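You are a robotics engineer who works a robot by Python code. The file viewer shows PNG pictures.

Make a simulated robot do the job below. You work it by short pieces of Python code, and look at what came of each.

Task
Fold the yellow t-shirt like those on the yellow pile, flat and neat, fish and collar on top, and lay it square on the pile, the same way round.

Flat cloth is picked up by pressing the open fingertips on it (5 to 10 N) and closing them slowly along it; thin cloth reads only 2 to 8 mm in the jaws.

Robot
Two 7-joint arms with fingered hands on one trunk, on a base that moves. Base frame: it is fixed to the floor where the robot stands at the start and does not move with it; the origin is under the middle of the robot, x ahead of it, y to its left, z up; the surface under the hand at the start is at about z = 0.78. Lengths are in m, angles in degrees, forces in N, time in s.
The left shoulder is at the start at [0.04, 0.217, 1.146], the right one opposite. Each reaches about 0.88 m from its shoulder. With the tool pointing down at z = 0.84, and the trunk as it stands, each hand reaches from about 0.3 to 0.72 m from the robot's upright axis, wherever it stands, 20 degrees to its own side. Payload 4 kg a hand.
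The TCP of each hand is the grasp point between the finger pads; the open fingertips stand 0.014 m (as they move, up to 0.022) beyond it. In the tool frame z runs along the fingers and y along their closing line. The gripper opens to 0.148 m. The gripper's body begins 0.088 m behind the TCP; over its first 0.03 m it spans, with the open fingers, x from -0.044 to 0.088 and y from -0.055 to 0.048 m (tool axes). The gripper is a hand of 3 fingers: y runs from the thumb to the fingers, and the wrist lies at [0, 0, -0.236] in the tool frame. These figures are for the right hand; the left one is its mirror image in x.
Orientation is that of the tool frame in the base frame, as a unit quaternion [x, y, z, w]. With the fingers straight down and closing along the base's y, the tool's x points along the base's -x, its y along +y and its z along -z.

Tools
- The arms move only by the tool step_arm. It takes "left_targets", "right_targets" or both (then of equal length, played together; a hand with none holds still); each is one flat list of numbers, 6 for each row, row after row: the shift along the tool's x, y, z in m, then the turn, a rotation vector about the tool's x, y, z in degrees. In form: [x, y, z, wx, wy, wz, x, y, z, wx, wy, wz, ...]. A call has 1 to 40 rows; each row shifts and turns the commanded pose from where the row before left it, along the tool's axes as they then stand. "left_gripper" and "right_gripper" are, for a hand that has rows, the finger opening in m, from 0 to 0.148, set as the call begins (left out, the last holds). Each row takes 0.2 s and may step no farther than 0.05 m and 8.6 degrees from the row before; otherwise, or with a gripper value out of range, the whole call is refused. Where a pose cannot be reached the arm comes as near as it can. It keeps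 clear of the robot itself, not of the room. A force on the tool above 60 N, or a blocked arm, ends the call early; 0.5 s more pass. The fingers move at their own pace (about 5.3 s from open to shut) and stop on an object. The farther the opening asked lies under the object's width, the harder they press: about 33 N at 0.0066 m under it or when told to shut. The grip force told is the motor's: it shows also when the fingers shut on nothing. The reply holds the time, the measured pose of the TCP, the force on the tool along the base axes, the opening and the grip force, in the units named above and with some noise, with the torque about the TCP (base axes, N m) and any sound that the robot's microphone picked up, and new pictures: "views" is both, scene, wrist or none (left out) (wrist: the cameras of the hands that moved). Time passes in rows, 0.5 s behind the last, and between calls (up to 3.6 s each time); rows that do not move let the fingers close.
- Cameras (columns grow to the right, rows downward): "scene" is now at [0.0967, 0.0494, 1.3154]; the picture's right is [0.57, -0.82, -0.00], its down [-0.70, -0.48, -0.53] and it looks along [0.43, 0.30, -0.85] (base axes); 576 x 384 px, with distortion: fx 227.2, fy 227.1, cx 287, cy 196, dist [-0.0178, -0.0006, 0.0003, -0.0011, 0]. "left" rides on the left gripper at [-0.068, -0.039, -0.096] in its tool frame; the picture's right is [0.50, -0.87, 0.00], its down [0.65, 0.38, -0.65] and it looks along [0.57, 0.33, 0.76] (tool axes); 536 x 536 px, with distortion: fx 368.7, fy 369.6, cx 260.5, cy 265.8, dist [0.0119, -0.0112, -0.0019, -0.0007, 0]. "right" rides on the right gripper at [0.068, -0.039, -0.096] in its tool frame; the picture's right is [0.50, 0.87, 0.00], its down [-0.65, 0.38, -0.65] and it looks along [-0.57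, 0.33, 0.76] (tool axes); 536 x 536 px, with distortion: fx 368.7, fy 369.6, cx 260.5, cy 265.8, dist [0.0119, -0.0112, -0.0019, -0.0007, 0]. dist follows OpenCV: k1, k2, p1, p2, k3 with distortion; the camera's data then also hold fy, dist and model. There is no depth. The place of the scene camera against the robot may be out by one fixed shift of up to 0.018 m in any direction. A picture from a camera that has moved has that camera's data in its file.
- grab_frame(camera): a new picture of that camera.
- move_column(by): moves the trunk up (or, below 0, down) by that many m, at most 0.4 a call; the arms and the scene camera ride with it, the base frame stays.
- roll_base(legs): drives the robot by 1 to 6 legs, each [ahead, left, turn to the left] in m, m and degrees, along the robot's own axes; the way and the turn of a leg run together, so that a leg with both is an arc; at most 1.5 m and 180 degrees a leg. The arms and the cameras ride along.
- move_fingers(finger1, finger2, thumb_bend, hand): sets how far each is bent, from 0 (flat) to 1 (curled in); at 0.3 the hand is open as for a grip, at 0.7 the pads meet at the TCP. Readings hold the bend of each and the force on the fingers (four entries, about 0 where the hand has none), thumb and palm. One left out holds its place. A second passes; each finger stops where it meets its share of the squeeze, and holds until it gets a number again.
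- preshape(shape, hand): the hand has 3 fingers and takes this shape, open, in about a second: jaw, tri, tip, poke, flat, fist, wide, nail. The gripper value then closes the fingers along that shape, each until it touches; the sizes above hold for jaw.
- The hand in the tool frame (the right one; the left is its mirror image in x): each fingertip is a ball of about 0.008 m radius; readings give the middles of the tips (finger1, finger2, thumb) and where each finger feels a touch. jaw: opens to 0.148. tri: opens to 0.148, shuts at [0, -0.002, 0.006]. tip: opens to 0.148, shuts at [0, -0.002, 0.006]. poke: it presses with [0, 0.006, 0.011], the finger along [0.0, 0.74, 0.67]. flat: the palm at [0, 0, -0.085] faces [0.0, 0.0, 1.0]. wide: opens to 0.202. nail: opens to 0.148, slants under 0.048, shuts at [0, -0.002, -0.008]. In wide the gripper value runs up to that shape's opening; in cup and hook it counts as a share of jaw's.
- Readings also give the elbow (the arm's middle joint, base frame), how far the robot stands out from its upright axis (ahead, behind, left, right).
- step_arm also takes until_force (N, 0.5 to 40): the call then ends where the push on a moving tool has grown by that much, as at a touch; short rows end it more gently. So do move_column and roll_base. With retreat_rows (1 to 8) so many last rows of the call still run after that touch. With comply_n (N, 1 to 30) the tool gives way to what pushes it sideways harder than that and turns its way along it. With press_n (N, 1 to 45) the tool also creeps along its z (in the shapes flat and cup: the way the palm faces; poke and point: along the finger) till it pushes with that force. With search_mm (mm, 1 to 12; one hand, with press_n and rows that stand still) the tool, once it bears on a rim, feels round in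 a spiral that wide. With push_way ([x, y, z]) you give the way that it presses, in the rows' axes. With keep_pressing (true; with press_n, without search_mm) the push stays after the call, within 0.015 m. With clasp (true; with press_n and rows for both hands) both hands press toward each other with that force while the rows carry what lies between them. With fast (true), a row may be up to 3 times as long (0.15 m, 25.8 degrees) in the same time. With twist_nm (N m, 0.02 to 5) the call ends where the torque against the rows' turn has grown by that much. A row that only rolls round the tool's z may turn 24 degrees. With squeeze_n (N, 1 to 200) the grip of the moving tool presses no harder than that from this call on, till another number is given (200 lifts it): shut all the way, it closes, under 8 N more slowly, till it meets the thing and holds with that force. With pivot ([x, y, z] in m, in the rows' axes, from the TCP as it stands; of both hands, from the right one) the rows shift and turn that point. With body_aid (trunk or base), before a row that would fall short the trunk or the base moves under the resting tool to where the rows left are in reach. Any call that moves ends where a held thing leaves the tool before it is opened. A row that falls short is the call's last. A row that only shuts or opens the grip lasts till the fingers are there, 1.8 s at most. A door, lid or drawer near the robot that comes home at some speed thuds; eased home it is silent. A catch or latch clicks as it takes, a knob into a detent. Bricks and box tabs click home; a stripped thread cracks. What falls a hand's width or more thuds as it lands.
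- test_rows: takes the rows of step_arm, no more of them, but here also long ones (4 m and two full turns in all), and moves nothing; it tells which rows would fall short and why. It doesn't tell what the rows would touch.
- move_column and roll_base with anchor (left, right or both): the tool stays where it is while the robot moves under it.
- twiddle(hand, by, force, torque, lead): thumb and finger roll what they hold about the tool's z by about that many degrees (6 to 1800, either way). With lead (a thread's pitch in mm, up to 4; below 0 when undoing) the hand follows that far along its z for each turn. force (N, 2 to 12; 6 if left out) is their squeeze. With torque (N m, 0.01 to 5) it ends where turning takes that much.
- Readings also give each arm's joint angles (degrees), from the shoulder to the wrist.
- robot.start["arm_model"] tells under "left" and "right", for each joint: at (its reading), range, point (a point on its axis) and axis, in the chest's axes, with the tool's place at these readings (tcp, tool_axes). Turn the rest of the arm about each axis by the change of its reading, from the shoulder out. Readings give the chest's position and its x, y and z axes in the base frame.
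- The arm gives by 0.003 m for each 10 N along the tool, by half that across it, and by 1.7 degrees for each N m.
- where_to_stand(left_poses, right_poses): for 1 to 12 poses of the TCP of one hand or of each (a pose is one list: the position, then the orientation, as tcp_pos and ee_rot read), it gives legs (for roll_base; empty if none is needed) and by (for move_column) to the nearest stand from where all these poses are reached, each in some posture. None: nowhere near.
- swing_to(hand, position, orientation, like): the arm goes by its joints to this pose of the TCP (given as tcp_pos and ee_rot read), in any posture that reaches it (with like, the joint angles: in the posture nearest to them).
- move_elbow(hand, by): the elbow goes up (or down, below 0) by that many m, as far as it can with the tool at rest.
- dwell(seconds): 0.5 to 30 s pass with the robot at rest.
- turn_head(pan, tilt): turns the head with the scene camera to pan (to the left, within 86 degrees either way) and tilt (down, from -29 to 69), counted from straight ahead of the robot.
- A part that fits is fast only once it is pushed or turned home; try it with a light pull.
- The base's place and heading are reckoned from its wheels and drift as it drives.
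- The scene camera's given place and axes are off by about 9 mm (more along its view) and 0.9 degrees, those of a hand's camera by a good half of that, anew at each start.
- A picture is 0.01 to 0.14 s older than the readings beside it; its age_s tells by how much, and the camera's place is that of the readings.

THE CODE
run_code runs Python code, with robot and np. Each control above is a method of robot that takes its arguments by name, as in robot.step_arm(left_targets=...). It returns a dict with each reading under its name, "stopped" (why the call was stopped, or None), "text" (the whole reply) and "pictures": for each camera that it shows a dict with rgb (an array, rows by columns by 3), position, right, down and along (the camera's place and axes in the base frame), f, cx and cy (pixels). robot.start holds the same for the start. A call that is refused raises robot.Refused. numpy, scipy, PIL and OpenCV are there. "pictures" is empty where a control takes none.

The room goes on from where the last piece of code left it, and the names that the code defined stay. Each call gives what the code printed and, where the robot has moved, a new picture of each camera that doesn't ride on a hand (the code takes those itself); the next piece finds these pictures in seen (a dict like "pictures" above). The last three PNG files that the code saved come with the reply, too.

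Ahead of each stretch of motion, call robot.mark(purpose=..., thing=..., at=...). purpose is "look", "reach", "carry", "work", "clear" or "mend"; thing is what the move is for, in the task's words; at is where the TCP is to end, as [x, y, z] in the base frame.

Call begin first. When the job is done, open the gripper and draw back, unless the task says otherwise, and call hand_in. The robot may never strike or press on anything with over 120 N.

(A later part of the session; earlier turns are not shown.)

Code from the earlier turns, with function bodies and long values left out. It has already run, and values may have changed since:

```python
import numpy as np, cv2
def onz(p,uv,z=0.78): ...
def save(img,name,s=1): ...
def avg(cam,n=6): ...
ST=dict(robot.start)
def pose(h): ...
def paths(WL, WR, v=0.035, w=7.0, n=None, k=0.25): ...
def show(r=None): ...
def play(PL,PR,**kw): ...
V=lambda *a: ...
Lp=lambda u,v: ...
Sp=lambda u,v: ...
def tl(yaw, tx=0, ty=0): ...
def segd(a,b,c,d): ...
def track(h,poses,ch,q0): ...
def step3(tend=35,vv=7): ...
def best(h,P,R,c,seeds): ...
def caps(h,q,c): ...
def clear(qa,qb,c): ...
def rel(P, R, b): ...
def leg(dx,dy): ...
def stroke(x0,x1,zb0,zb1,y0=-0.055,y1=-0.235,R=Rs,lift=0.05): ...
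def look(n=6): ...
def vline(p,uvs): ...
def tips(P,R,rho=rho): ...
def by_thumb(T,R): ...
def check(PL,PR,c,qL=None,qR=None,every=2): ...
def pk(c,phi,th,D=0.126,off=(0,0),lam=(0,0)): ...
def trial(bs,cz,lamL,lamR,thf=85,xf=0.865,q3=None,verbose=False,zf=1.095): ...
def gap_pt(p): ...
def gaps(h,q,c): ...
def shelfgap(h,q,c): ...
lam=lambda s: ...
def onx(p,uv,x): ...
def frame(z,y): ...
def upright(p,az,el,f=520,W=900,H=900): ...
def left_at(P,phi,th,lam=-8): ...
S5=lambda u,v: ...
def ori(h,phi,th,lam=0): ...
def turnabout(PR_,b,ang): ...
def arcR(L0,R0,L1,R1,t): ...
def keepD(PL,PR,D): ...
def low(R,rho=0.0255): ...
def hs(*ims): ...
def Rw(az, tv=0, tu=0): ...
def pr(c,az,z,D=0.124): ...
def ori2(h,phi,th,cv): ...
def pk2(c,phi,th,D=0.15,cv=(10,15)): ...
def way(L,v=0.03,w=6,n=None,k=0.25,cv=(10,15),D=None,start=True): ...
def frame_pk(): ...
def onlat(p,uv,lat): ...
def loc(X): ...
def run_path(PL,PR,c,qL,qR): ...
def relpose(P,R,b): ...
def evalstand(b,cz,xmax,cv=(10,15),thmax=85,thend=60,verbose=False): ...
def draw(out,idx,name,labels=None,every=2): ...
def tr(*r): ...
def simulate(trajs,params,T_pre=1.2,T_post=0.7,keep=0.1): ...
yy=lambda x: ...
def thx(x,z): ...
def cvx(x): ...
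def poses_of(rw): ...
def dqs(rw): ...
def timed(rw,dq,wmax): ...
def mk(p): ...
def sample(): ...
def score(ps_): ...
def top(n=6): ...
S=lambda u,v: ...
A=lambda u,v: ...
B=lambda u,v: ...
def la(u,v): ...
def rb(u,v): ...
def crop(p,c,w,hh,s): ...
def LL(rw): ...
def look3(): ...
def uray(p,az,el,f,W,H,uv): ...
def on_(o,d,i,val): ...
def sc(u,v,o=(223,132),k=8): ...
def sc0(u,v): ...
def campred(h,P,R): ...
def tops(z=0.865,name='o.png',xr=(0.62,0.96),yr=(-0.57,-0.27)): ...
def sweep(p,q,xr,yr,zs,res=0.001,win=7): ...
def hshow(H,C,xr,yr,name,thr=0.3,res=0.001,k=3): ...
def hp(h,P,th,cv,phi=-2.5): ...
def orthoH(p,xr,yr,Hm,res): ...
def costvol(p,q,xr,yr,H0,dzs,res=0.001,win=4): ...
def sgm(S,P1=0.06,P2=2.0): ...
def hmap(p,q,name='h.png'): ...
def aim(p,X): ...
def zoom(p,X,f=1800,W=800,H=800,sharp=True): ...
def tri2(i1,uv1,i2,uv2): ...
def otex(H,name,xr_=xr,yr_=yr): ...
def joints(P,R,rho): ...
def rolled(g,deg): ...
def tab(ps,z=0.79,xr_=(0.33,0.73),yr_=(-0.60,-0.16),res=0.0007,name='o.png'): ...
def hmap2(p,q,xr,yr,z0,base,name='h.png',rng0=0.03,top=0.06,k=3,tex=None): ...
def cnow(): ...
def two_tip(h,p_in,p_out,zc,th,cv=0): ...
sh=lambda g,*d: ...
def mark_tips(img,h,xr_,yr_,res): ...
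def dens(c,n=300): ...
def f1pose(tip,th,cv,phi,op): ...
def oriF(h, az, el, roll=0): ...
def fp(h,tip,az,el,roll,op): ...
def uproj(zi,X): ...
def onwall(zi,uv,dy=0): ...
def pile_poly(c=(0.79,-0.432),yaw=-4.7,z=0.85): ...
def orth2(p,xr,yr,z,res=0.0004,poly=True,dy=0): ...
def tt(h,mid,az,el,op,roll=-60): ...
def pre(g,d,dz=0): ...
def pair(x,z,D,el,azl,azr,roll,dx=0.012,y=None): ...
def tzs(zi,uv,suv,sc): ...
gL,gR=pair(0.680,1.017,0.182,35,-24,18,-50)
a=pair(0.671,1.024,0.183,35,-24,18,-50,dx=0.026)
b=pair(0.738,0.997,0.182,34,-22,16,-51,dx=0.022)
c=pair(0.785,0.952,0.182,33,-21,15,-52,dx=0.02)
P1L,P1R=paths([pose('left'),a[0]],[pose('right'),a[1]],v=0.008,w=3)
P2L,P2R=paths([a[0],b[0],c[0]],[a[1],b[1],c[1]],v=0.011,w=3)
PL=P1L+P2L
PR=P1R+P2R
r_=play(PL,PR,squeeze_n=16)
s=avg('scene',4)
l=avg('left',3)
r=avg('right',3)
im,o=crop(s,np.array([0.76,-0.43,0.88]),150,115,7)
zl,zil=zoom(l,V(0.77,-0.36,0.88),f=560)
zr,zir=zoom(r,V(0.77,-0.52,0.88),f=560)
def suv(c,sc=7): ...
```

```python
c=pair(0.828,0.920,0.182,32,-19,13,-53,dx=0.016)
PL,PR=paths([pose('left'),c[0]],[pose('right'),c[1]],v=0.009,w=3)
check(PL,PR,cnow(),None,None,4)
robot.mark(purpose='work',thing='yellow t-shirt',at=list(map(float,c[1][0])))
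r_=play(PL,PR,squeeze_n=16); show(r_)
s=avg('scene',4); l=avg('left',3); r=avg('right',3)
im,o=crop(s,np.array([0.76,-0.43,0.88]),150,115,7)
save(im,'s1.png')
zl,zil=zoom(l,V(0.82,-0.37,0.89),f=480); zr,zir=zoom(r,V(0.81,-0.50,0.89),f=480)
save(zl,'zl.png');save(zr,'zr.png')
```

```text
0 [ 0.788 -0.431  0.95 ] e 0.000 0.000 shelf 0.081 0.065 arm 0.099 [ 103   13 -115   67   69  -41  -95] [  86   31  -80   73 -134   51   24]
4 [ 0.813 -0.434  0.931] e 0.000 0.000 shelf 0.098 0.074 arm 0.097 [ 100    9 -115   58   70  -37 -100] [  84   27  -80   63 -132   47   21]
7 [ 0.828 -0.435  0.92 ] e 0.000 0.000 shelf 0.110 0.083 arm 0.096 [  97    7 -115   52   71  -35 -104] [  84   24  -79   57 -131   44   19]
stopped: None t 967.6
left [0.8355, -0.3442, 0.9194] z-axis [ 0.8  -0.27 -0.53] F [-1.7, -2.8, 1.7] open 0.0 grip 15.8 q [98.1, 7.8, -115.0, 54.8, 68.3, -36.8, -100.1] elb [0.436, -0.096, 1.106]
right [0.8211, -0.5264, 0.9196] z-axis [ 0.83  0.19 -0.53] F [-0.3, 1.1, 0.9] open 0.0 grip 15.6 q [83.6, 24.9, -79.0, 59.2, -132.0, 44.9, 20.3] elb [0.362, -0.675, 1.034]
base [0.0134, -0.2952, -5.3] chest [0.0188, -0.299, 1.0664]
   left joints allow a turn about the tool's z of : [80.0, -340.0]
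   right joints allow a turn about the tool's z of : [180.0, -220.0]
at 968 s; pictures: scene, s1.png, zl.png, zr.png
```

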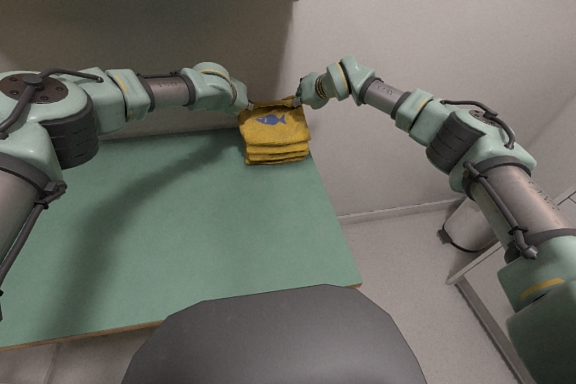

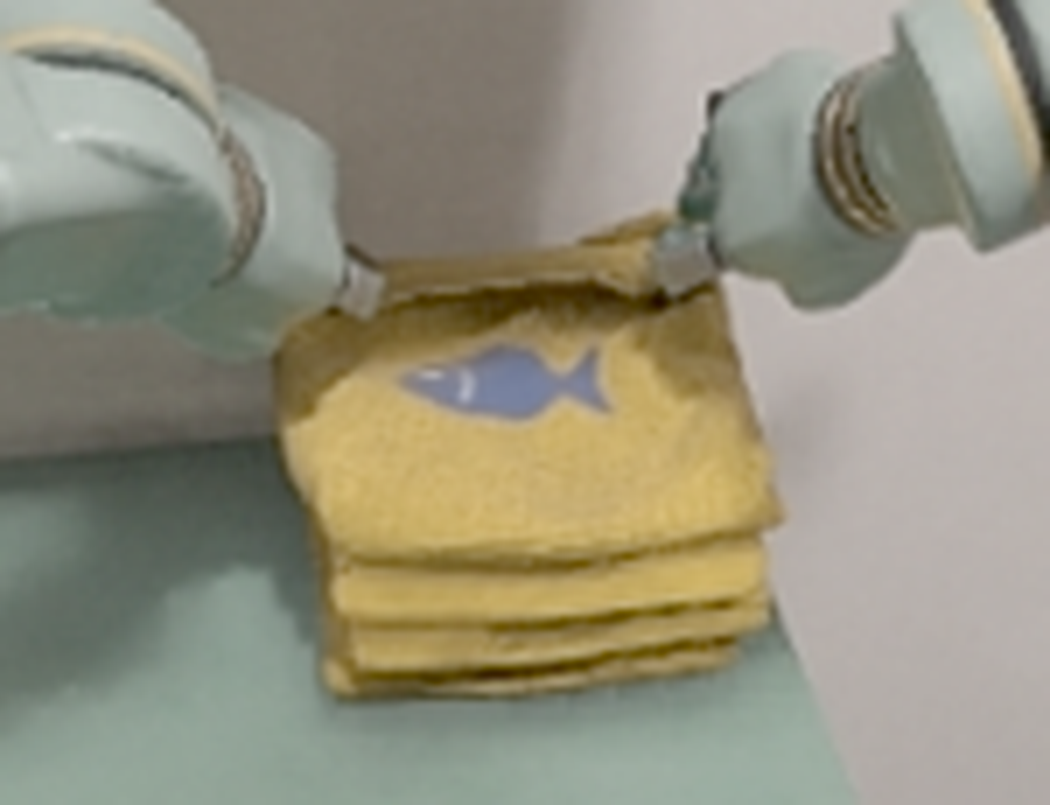

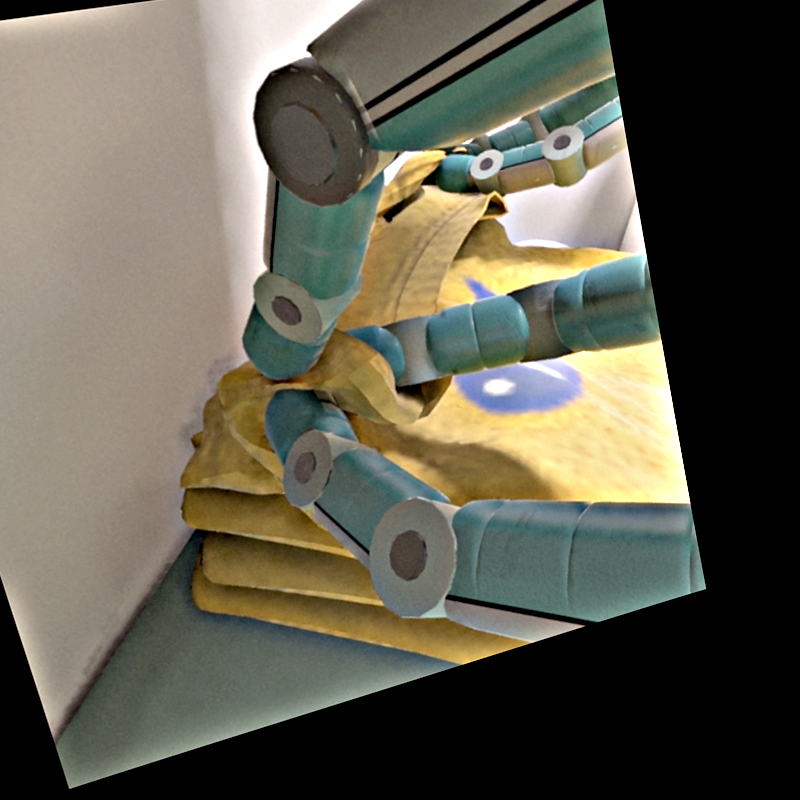

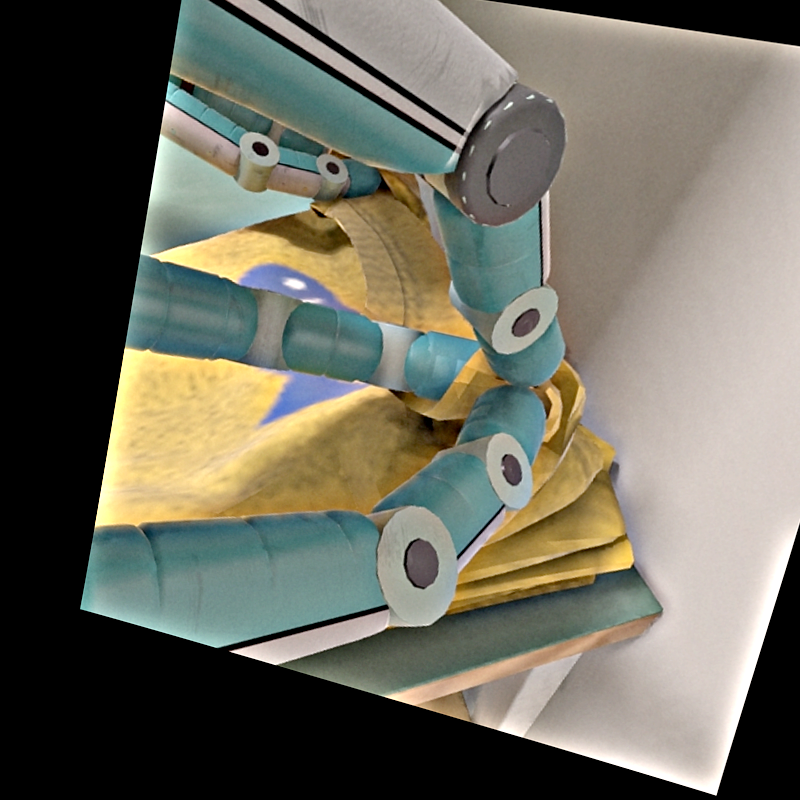

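```python
print('eye',tzs(zil,(497,387),(429,377),7), tri2(zil,(497,387),zir,(295,284)))
print('tail low',tzs(zir,(263,423),(611,413),7))
print('fold',onz(s,np.array([suv((335,560)),suv((440,565)),suv((550,566)),suv((670,550)),suv((780,530))]),0.845).round(3))
print('neck pt L',tri2(zil,(425,418),zir,(312,207)))
print('neck pt R',tri2(zil,(500,196),zir,(395,397)))
for h in('left','right'):
    print(h,[ (k,ST[k]) for k in ST if k.startswith(h) and ('tip' in k or 'touch' in k or 'bend' in k)])
    print(tips(*pose(h),0.008).round(3)); print(tips(*pose(h),0.008+0.015).round(3))
save(zoom(l,V(0.83,-0.43,0.90),f=1000)[0],'zl.png');save(zoom(r,V(0.83,-0.44,0.90),f=1000)[0],'zr.png')
```

```text
eye (array([ 0.788, -0.389,  0.884]), [array([ 0. , -0.1]), array([-0.4,  0. ])]) (array([ 0.7898, -0.3943,  0.8805]), 0.003)
tail low (array([ 0.765, -0.469,  0.867]), [array([0.5, 0.5]), array([-5. , -0.7])])
fold [[ 0.717 -0.334  0.845]
 [ 0.703 -0.378  0.845]
 [ 0.692 -0.423  0.845]
 [ 0.691 -0.476  0.845]
 [ 0.695 -0.527  0.845]]
neck pt L (array([ 0.8097, -0.3526,  0.9007]), 0.0009)
neck pt R (array([ 0.7995, -0.5169,  0.9073]), 0.0068)
left [('left_bend', [0.68, 0.69, 0.7]), ('left_fingertips', [[-0.0079, 0.0055, 0.0082], [0.0072, 0.0052, 0.0064], [-0.0001, -0.0089, 0.007]]), ('left_touch', [[-0.0471, 0.0235, -0.0043], None, None])]
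[[ 0.836 -0.352  0.914]
 [ 0.84  -0.339  0.912]
 [ 0.845 -0.346  0.923]]
[[ 0.829 -0.364  0.909]
 [ 0.839 -0.326  0.905]
 [ 0.853 -0.347  0.936]]
right [('right_bend', [0.69, 0.68, 0.7]), ('right_fingertips', [[0.0077, 0.0052, 0.0077], [-0.0084, 0.0052, 0.0082], [0.0, -0.0083, 0.0084]]), ('right_touch', [[0.008, 0.0011, 0.015], None, [-0.0012, -0.0066, 0.0149]])]
[[ 0.825 -0.532  0.912]
 [ 0.823 -0.518  0.914]
 [ 0.83  -0.525  0.923]]
[[ 0.823 -0.545  0.905]
 [ 0.817 -0.506  0.909]
 [ 0.838 -0.525  0.936]]
at 968 s; pictures: zl.png, zr.png
```

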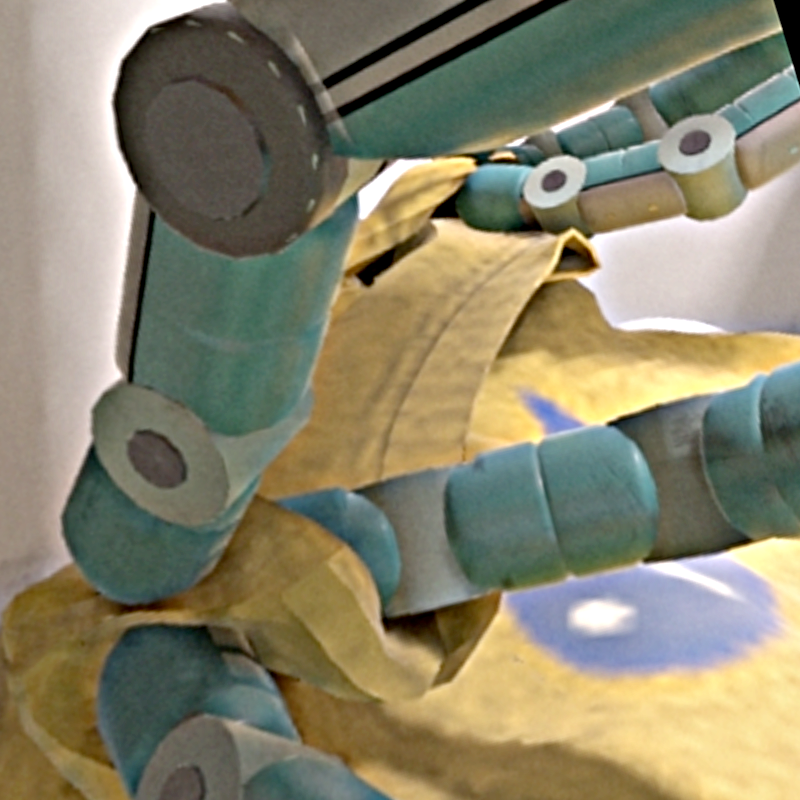

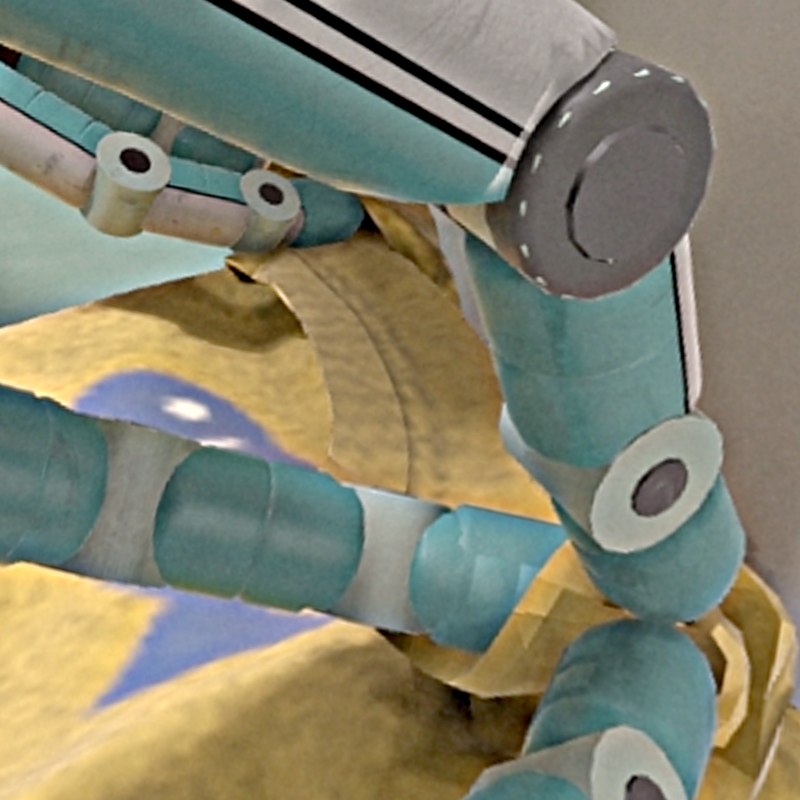

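```python
aL=fp('left',V(0.838,-0.340,0.911),-19,32,-45,0.012); aR=fp('right',V(0.825,-0.531,0.911),13,32,-45,0.012)
bL=fp('left',V(0.850,-0.345,0.911),-18,31,-28,0.032); bR=fp('right',V(0.841,-0.527,0.911),13,31,-28,0.032)
P1L,P1R=paths([pose('left'),aL],[pose('right'),aR],n=3,k=0)
P2L,P2R=paths([aL,bL],[aR,bR],n=5,k=0)
PL=P1L+P2L;PR=P1R+P2R
check(PL,PR,cnow(),None,None,2)
print(bL[0],bR[0]); print(tips(*bL,0.024).round(3),tips(*bR,0.024).round(3))
cL=fp('left',V(0.885,-0.350,0.922),-16,27,-28,0.032); cR=fp('right',V(0.880,-0.528,0.922),12,27,-28,0.032)
P3L,P3R=paths([bL,cL],[bR,cR],n=5)
check(PL+P3L,PR+P3R,cnow(),None,None,4); print(tips(*cL,0.024).round(3),tips(*cR,0.024).round(3))
```

```text
0 [ 0.829 -0.435  0.921] e 0.000 0.000 shelf 0.110 0.081 arm 0.092 [  97    7 -114   52   71  -36 -101] [  83   24  -78   57 -131   45   21]
2 [ 0.829 -0.435  0.923] e 0.000 0.000 shelf 0.107 0.079 arm 0.086 [  97    7 -113   51   71  -37  -97] [  83   23  -77   56 -132   45   25]
4 [ 0.837 -0.436  0.926] e 0.000 0.000 shelf 0.105 0.075 arm 0.080 [  96    5 -112   48   72  -37  -93] [  83   21  -75   53 -131   45   29]
6 [ 0.844 -0.436  0.93 ] e 0.000 0.000 shelf 0.103 0.071 arm 0.073 [  95    4 -110   44   74  -37  -90] [  83   19  -73   49 -130   45   32]
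7 [ 0.848 -0.436  0.932] e 0.000 0.000 shelf 0.101 0.070 arm 0.070 [  95    3 -109   42   75  -36  -88] [  83   18  -72   46 -130   45   34]
[ 0.85200664 -0.35749889  0.93225384] [ 0.84408835 -0.51472356  0.93225384]
[[ 0.85  -0.382  0.93 ]
 [ 0.85  -0.345  0.911]
 [ 0.871 -0.35   0.947]] [[ 0.841 -0.527  0.911]
 [ 0.844 -0.49   0.93 ]
 [ 0.862 -0.524  0.947]]
0 [ 0.829 -0.435  0.921] e 0.000 0.000 shelf 0.110 0.081 arm 0.092 [  97    7 -114   52   71  -36 -101] [  83   24  -78   57 -131   45   21]
4 [ 0.837 -0.436  0.926] e 0.000 0.000 shelf 0.105 0.075 arm 0.080 [  96    5 -112   48   72  -37  -93] [  83   21  -75   53 -131   45   29]
8 [ 0.853 -0.437  0.934] e 0.000 0.000 shelf 0.102 0.070 arm 0.070 [  94    2 -109   39   75  -36  -90] [  83   17  -71   44 -129   44   32]
12 [ 0.884 -0.439  0.944] e 0.003 0.000 shelf 0.105 0.072 arm 0.067 [  89  -10 -101   11   88  -30 -118] [  85    6  -63   18 -115   36   10]
[[ 0.885 -0.387  0.942]
 [ 0.885 -0.35   0.922]
 [ 0.904 -0.354  0.959]] [[ 0.88  -0.528  0.922]
 [ 0.882 -0.491  0.942]
 [ 0.899 -0.525  0.959]]
at 968 s; pictures: none, as the robot has not moved
```

```python
robot.mark(purpose='clear',thing='yellow t-shirt',at=list(map(float,bR[0])))
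r_=play(PL,PR,left_gripper=0.032,right_gripper=0.032); show(r_)
s=avg('scene',4); l=avg('left',3); r=avg('right',3)
im,o=crop(s,np.array([0.76,-0.43,0.88]),150,115,7)
save(im,'s1.png')
zl,zil=zoom(l,V(0.84,-0.39,0.895),f=560); zr,zir=zoom(r,V(0.83,-0.48,0.895),f=560)
save(zl,'zl.png');save(zr,'zr.png')
```

```text
stopped: None t 970.7
left [0.8529, -0.3573, 0.932] z-axis [ 0.81 -0.26 -0.52] F [-1.6, -1.7, 1.3] open 0.0338 grip 0.0 q [95.5, 3.6, -108.8, 44.4, 73.0, -38.1, -85.5] elb [0.436, -0.124, 1.093]
right [0.8438, -0.5144, 0.9334] z-axis [ 0.84  0.19 -0.51] F [0.5, 0.5, 1.1] open 0.0316 grip 0.0 q [82.6, 19.3, -71.8, 50.2, -132.3, 45.8, 36.6] elb [0.375, -0.642, 1.031]
base [0.0134, -0.2952, -5.3] chest [0.0189, -0.299, 1.0664]
   left joints allow a turn about the tool's z of : [80.0, -310.0]
   right joints allow a turn about the tool's z of : [160.0, -220.0]
at 971 s; pictures: scene, s1.png, zl.png, zr.png
```

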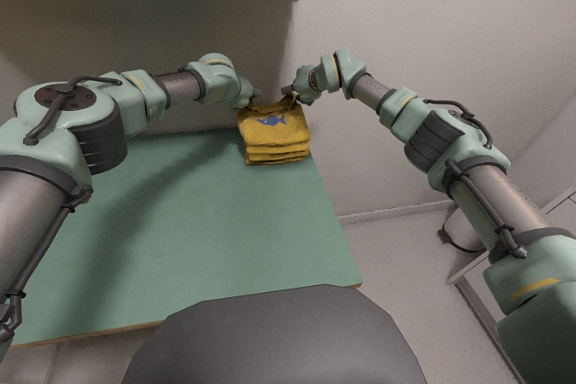

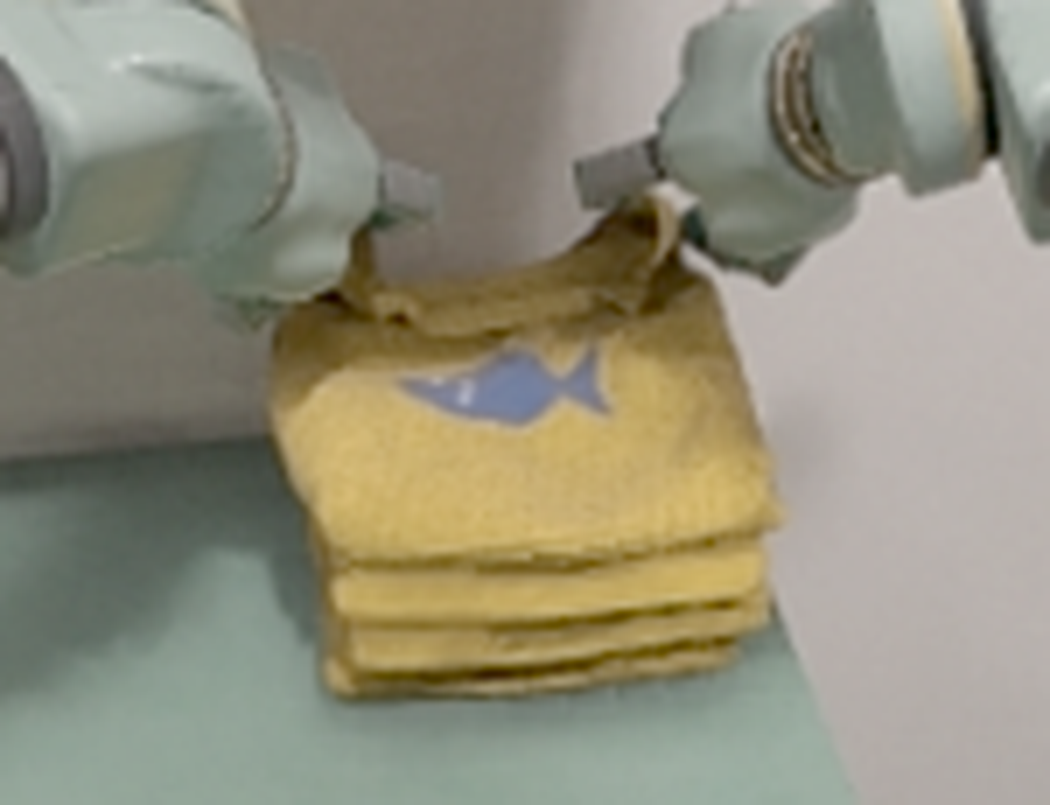

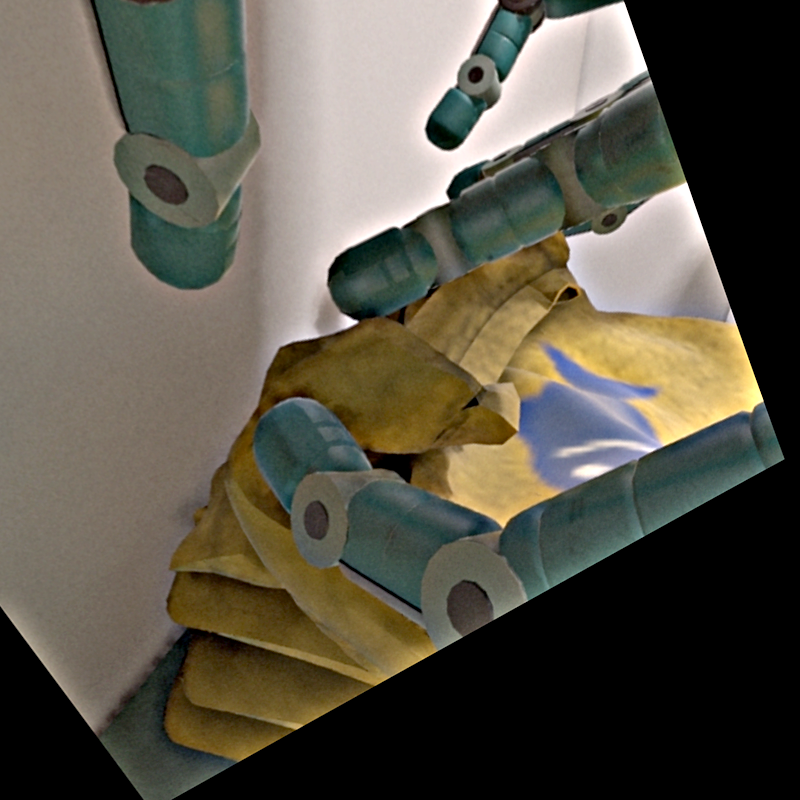

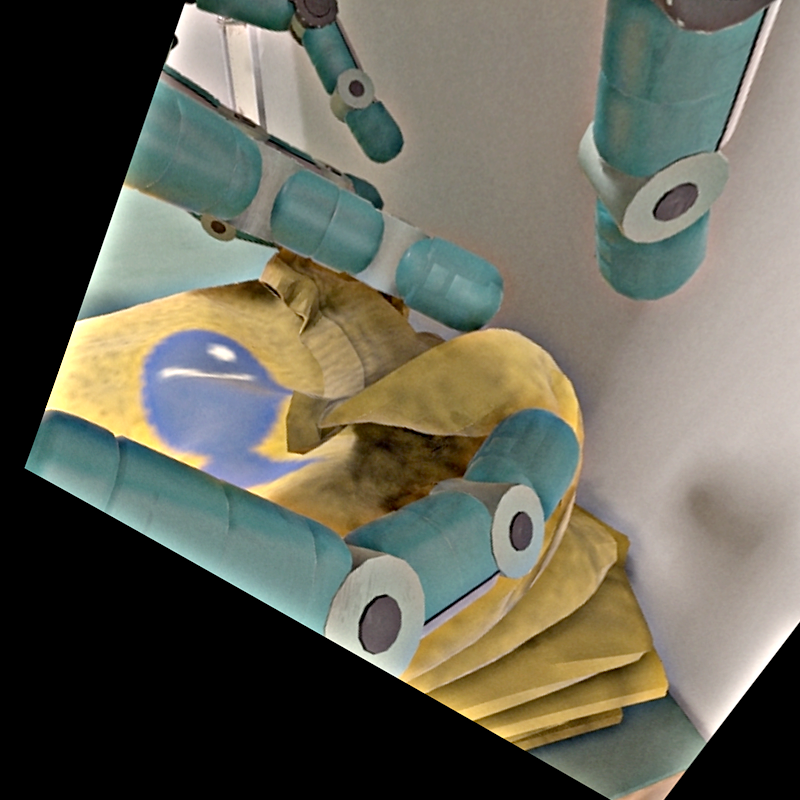

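```python
aL=fp('left',V(0.838,-0.331,0.912),-19,31,-30,0.032); aR=fp('right',V(0.829,-0.541,0.912),14,31,-30,0.032)
bL=fp('left',V(0.808,-0.331,0.930),-21,33,-42,0.024); bR=fp('right',V(0.800,-0.540,0.930),15,33,-42,0.024)
cL=tt('left',(0.778,-0.362,0.935),-23,35,0.013); cR=tt('right',(0.768,-0.503,0.935),17,35,0.013)
P1L,P1R=paths([pose('left'),aL],[pose('right'),aR],n=3,k=0)
P2L,P2R=paths([aL,bL,cL],[aR,bR,cR],v=0.012,w=5)
check(P1L+P2L,P1R+P2R,cnow(),None,None,3)
robot.mark(purpose='reach',thing='collar of the yellow t-shirt',at=list(map(float,cR[0])))
r_=play(P1L+P2L,P1R+P2R); show(r_)
s=avg('scene',4); l=avg('left',3); r=avg('right',3)
im,o=crop(s,np.array([0.76,-0.43,0.88]),150,115,7)
save(im,'s1.png')
zl,zil=zoom(l,V(0.83,-0.40,0.885),f=600); zr,zir=zoom(r,V(0.82,-0.47,0.885),f=600)
save(zl,'zl.png');save(zr,'zr.png')
```

```text
0 [ 0.844 -0.436  0.933] e 0.000 0.000 shelf 0.101 0.070 arm 0.080 [  95    4 -109   45   73  -37  -87] [  82   19  -72   49 -130   45   34]
3 [ 0.831 -0.436  0.935] e 0.000 0.000 shelf 0.098 0.070 arm 0.099 [  97    8 -110   54   69  -38  -83] [  82   23  -72   54 -130   46   32]
6 [ 0.803 -0.435  0.946] e 0.000 0.000 shelf 0.084 0.061 arm 0.098 [ 101   12 -112   64   70  -41  -89] [  85   27  -76   64 -131   50   27]
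9 [ 0.78  -0.434  0.945] e 0.000 0.000 shelf 0.084 0.064 arm 0.076 [ 104   12 -115   69   70  -42  -98] [  87   30  -81   72 -132   52   20]
11 [ 0.772 -0.432  0.944] e 0.000 0.000 shelf 0.084 0.065 arm 0.060 [ 104   11 -116   70   71  -42 -102] [  87   31  -82   74 -133   53   17]
stopped: None t 974.4
left [0.776, -0.3616, 0.9448] z-axis [ 0.75 -0.32 -0.57] F [-0.7, -1.7, 1.9] open 0.0338 grip 0.0 q [106.2, 11.7, -118.0, 72.3, 70.0, -41.4, -99.1] elb [0.428, -0.07, 1.155]
right [0.7668, -0.5033, 0.9439] z-axis [ 0.78  0.24 -0.57] F [0.7, -0.2, 0.6] open 0.0316 grip 0.0 q [88.1, 31.6, -83.5, 76.3, -132.8, 52.2, 18.5] elb [0.343, -0.712, 1.06]
base [0.0134, -0.2952, -5.3] chest [0.0185, -0.2991, 1.0663]
   left joints allow a turn about the tool's z of : [90.0, -330.0]
   right joints allow a turn about the tool's z of : [190.0, -240.0]
at 974 s; pictures: scene, s1.png, zl.png, zr.png
```

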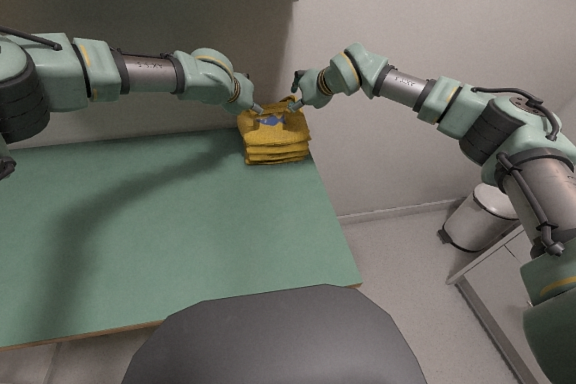

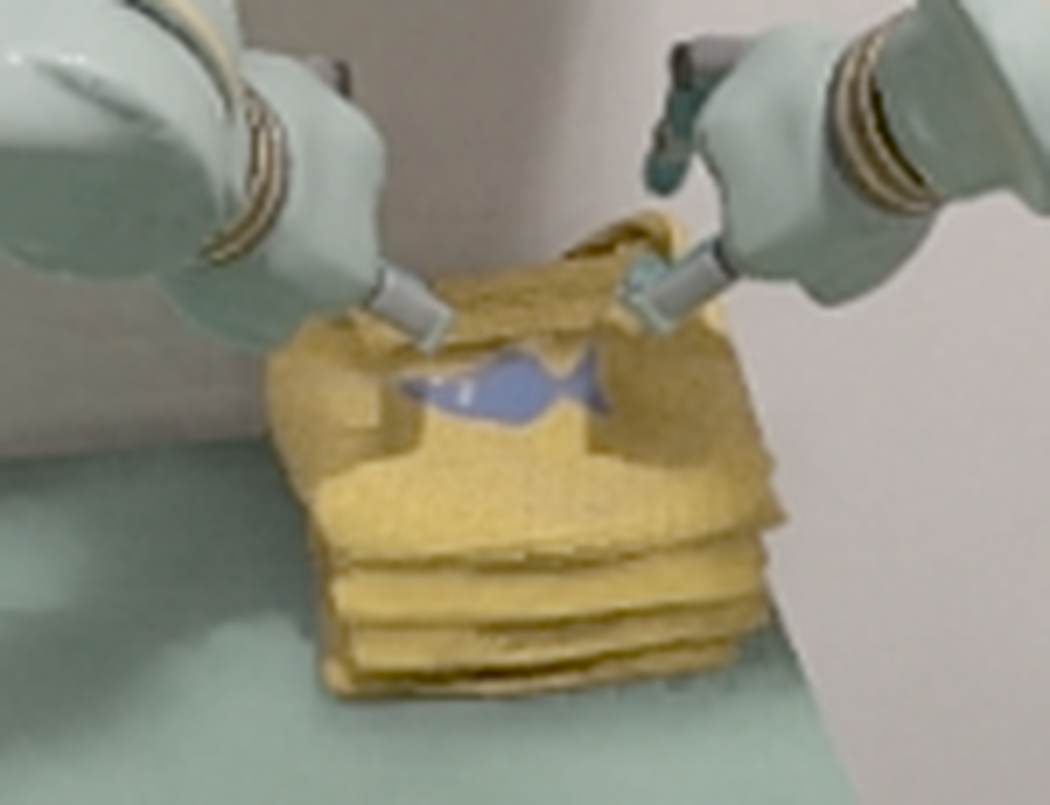

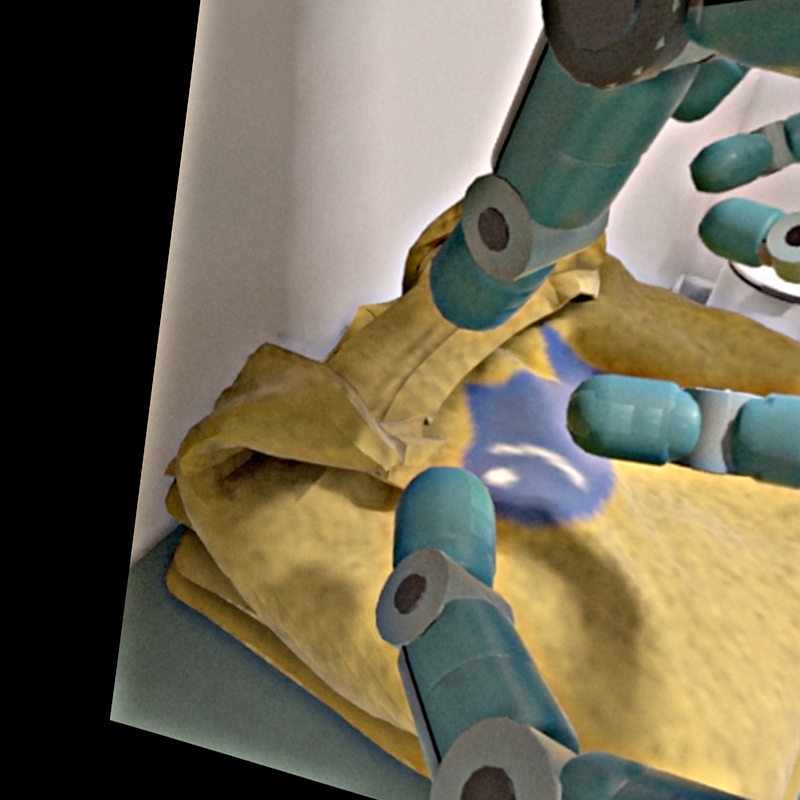

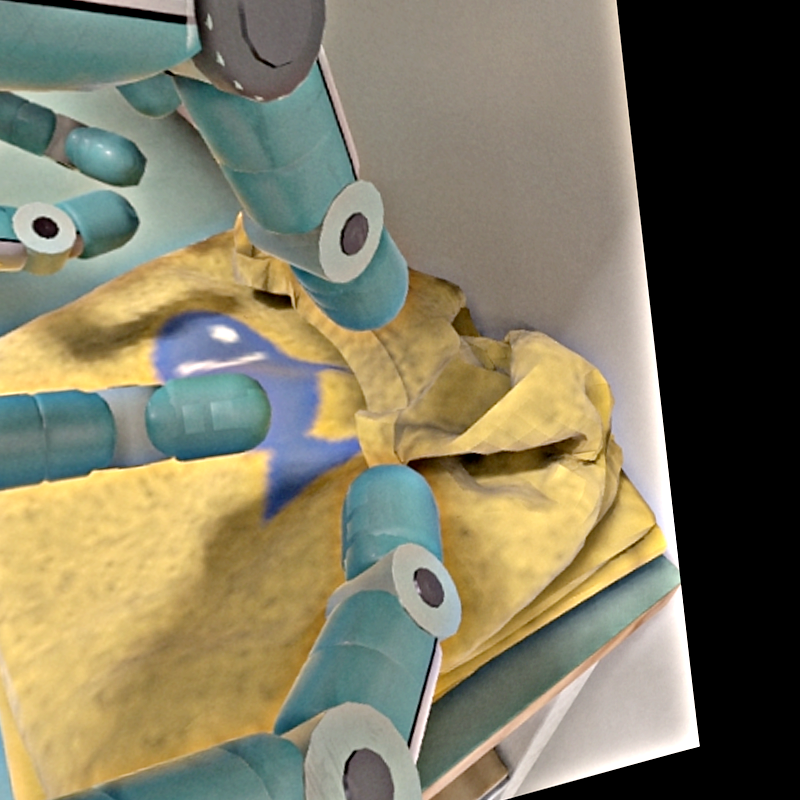

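```python
print('eye',tri2(zil,(501,476),zir,(224,334)), tzs(zil,(501,476),(436,381),7))
print('fin tip',tri2(zil,(466,385),zir,(355,370)))
print('neck R',tri2(zil,(597,298),zir,(358,412)), tri2(zil,(600,268),zir,(397,432)))
print('neck L',tri2(zil,(405,483),zir,(236,247)), tri2(zil,(443,438),zir,(234,275)))
print('collar-L end',tri2(zil,(428,420),zir,(292,305)))
print('tail low',tzs(zir,(266,522),(611,413),7))
save(zoom(l,V(0.835,-0.38,0.89),f=1300)[0],'zl.png');save(zoom(r,V(0.83,-0.50,0.89),f=1300)[0],'zr.png')
```

```text
eye (array([ 0.7889, -0.3938,  0.8793]), 0.0025) (array([ 0.787, -0.392,  0.882]), [array([-0.1,  0.1]), array([0.9, 0. ])])
fin tip (array([ 0.823 , -0.4345,  0.8697]), 0.0038)
neck R (array([ 0.794 , -0.4776,  0.8982]), 0.0086) (array([ 0.7981, -0.4931,  0.901 ]), 0.0065)
neck L (array([ 0.8095, -0.3656,  0.8955]), 0.0076) (array([ 0.8037, -0.3835,  0.8967]), 0.0011)
collar-L end (array([ 0.8184, -0.3987,  0.8834]), 0.0012)
tail low (array([ 0.765, -0.47 ,  0.866]), [array([0.8, 0.7]), array([-5.8, -0.8])])
at 974 s; pictures: zl.png, zr.png
```

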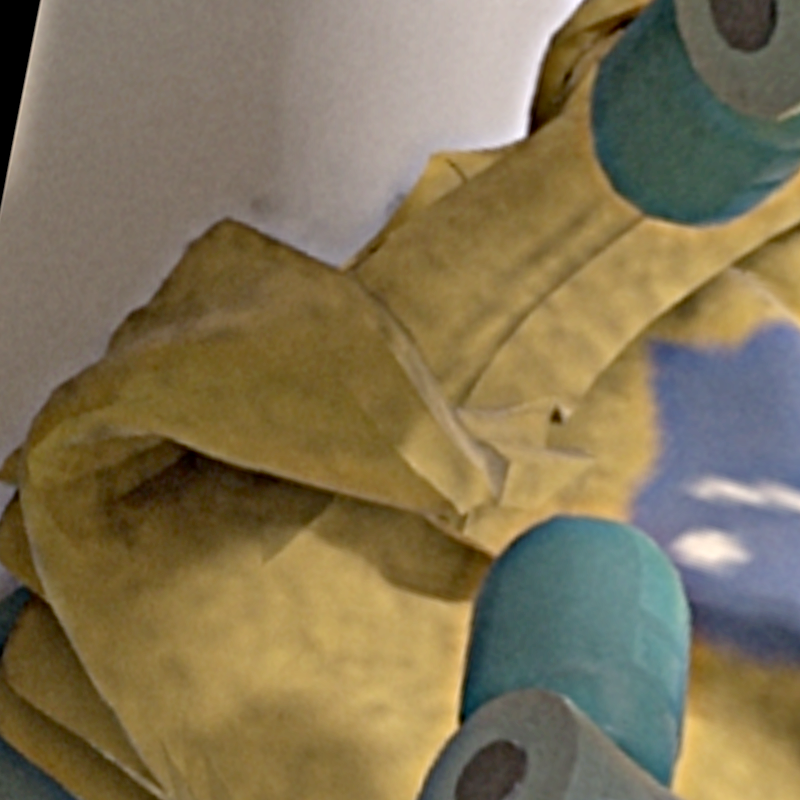

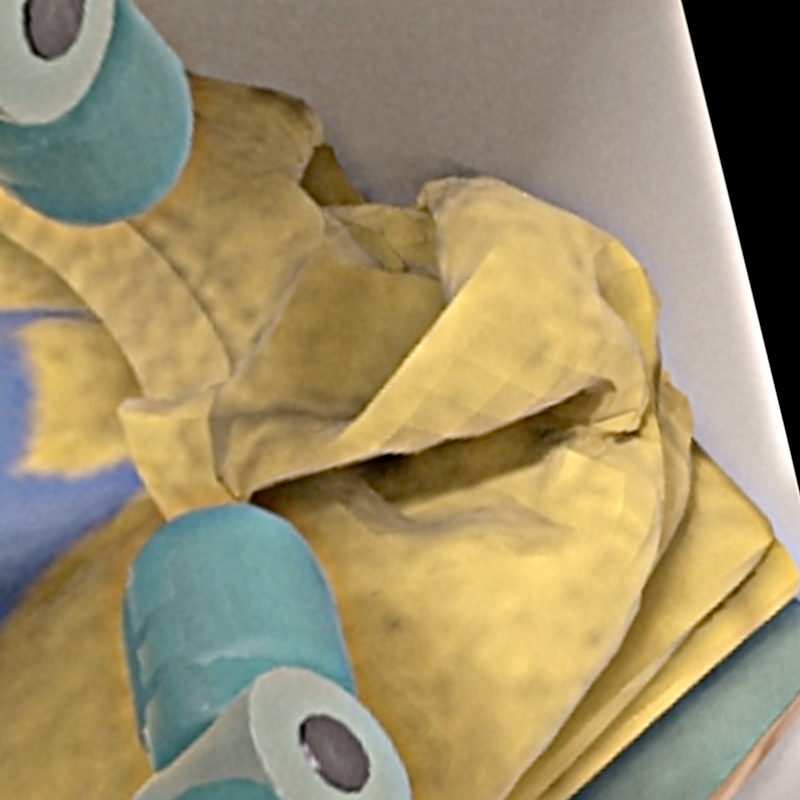

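```python
Hh,Cc=hmap2(l,r,(0.69,0.90),(-0.55,-0.32),0.88,0.84,name='h.png',k=4)
Hh2,Cc2=hmap2(r,s,(0.69,0.90),(-0.55,-0.32),0.88,0.84,name='h2.png',k=4)
Hh3,Cc3=hmap2(l,s,(0.69,0.90),(-0.55,-0.32),0.88,0.84,name='h3.png',k=4)
print(np.array(l['position']).round(3),np.array(r['position']).round(3))
```

```text
[ 0.751 -0.277  1.032] [ 0.732 -0.585  1.031]
at 974 s; pictures: h.png, h2.png, h3.png
```

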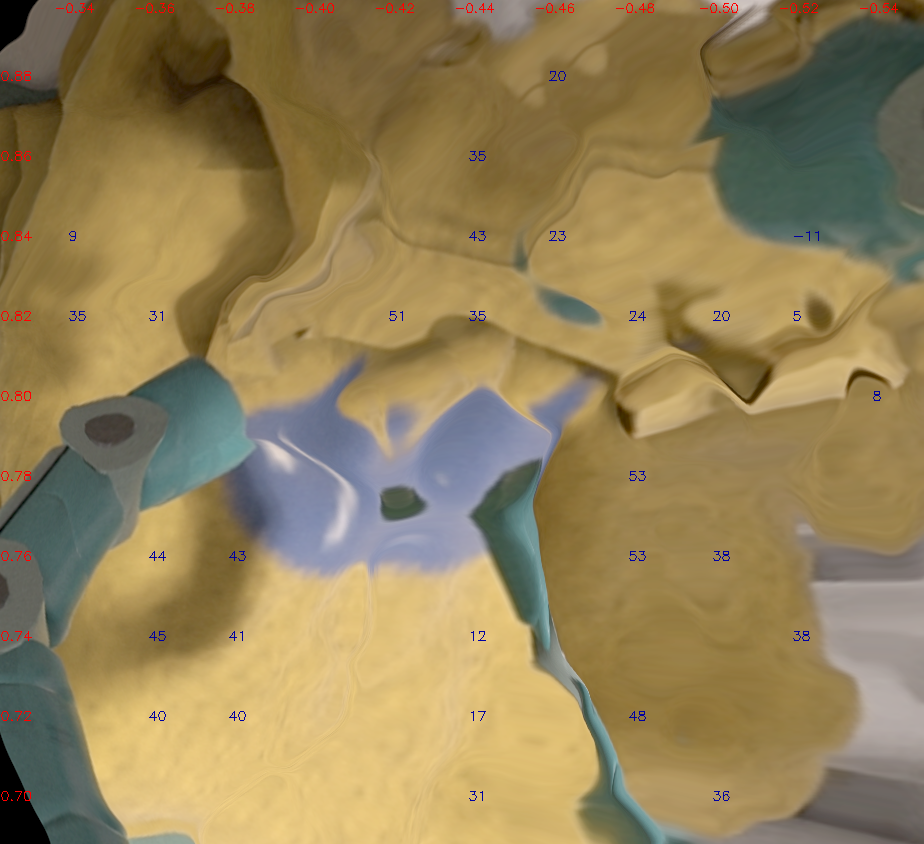

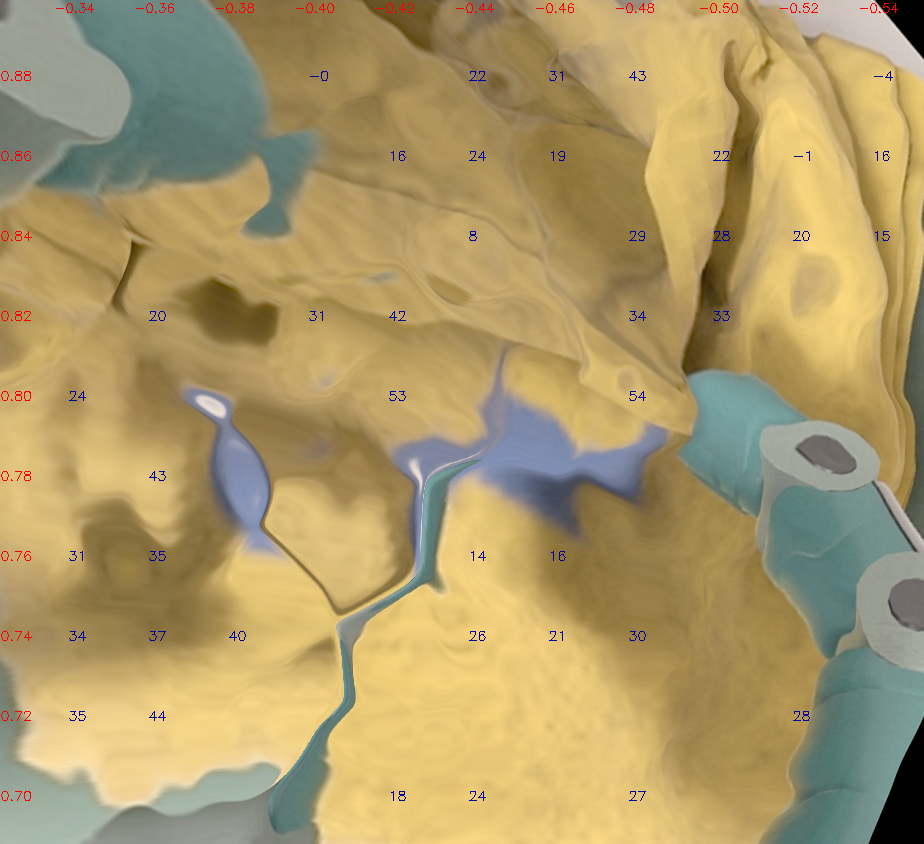

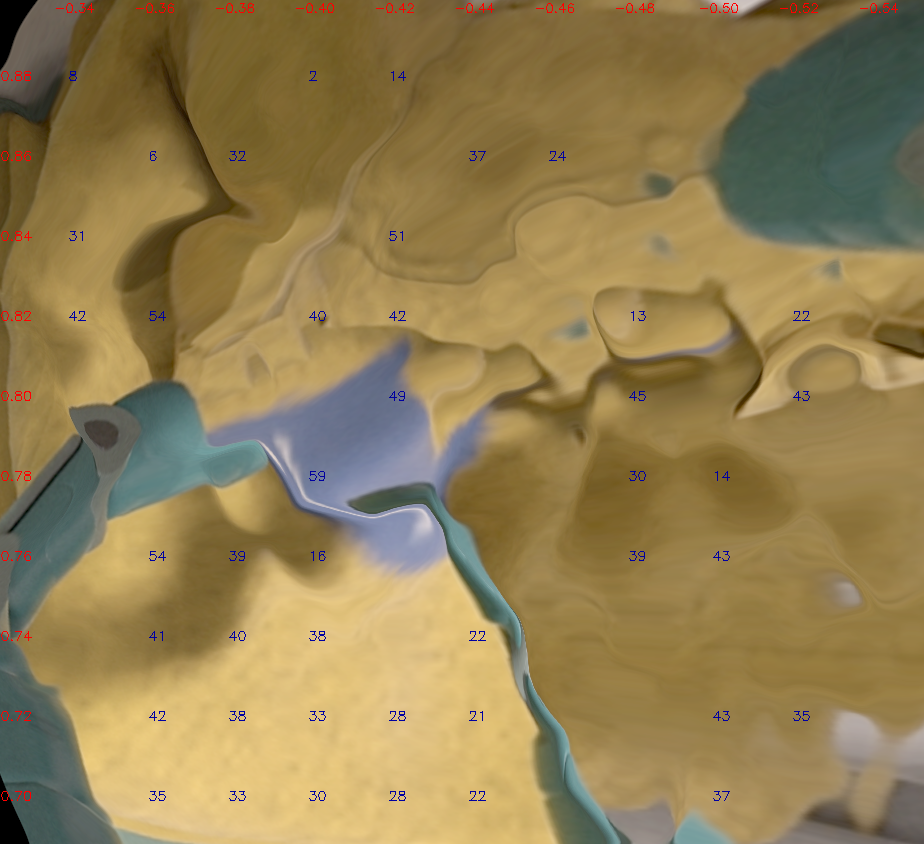

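```python
aL=tt('left',(0.783,-0.372,0.905),-22,35,0.013); aR=tt('right',(0.772,-0.491,0.907),16,35,0.013)
bL=tt('left',(0.797,-0.373,0.8945),-21,34,0.013); bR=tt('right',(0.786,-0.492,0.896),15,34,0.013)
cL=tt('left',(0.852,-0.373,0.890),-18,31,0.013); cR=tt('right',(0.842,-0.500,0.892),13,31,0.013)
PL,PR=paths([pose('left'),aL,bL,cL],[pose('right'),aR,bR,cR],v=0.008,w=4)
check(PL,PR,cnow(),None,None,3)
robot.mark(purpose='work',thing='collar of the yellow t-shirt',at=list(map(float,cR[0])))
r_=play(PL,PR,left_gripper=0.013,right_gripper=0.013); show(r_)
s=avg('scene',4); l=avg('left',3); r=avg('right',3)
im,o=crop(s,np.array([0.76,-0.43,0.88]),150,115,7)
save(im,'s1.png')
zl,zil=zoom(l,V(0.86,-0.40,0.885),f=600); zr,zir=zoom(r,V(0.85,-0.47,0.885),f=600)
save(zl,'zl.png');save(zr,'zr.png')
```

```text
0 [ 0.771 -0.432  0.942] e 0.000 0.000 shelf 0.088 0.068 arm 0.057 [ 105   11 -118   70   71  -40 -101] [  88   31  -84   75 -132   52   18]
3 [ 0.773 -0.431  0.926] e 0.000 0.000 shelf 0.102 0.080 arm 0.043 [ 103   10 -118   69   68  -40  -99] [  86   29  -84   74 -135   51   21]
6 [ 0.783 -0.432  0.909] e 0.000 0.000 shelf 0.119 0.094 arm 0.036 [ 101    8 -118   65   66  -40  -98] [  84   28  -84   72 -137   49   23]
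9 [ 0.803 -0.433  0.903] e 0.000 0.000 shelf 0.126 0.098 arm 0.036 [  98    5 -118   58   67  -37 -101] [  83   25  -83   65 -136   46   21]
12 [ 0.826 -0.435  0.901] e 0.000 0.000 shelf 0.130 0.099 arm 0.038 [  96    2 -119   48   70  -34 -107] [  83   22  -82   57 -133   42   17]
15 [ 0.843 -0.436  0.9  ] e 0.000 0.000 shelf 0.134 0.100 arm 0.041 [  94   -1 -118   39   75  -31 -115] [  83   18  -81   49 -129   39   12]
16 [ 0.846 -0.436  0.9  ] e 0.000 0.000 shelf 0.134 0.101 arm 0.041 [  93   -1 -117   38   76  -31 -117] [  83   18  -81   48 -128   39   11]
stopped: None t 979.5
left [0.8509, -0.3721, 0.8995] z-axis [ 0.81 -0.26 -0.52] F [-1.4, -2.1, 1.8] open 0.0134 grip 0.1 q [94.4, 0.0, -117.1, 41.3, 72.8, -32.8, -112.7] elb [0.433, -0.146, 1.082]
right [0.8411, -0.501, 0.901] z-axis [ 0.83  0.19 -0.52] F [0.0, 0.7, 0.8] open 0.0128 grip 0.0 q [82.8, 19.0, -80.6, 50.8, -130.4, 40.0, 13.3] elb [0.376, -0.639, 1.027]
base [0.0134, -0.2952, -5.3] chest [0.0188, -0.2991, 1.0663]
   left joints allow a turn about the tool's z of : [60.0, -340.0]
   right joints allow a turn about the tool's z of : [190.0, -200.0]
at 979 s; pictures: scene, s1.png, zl.png, zr.png
```

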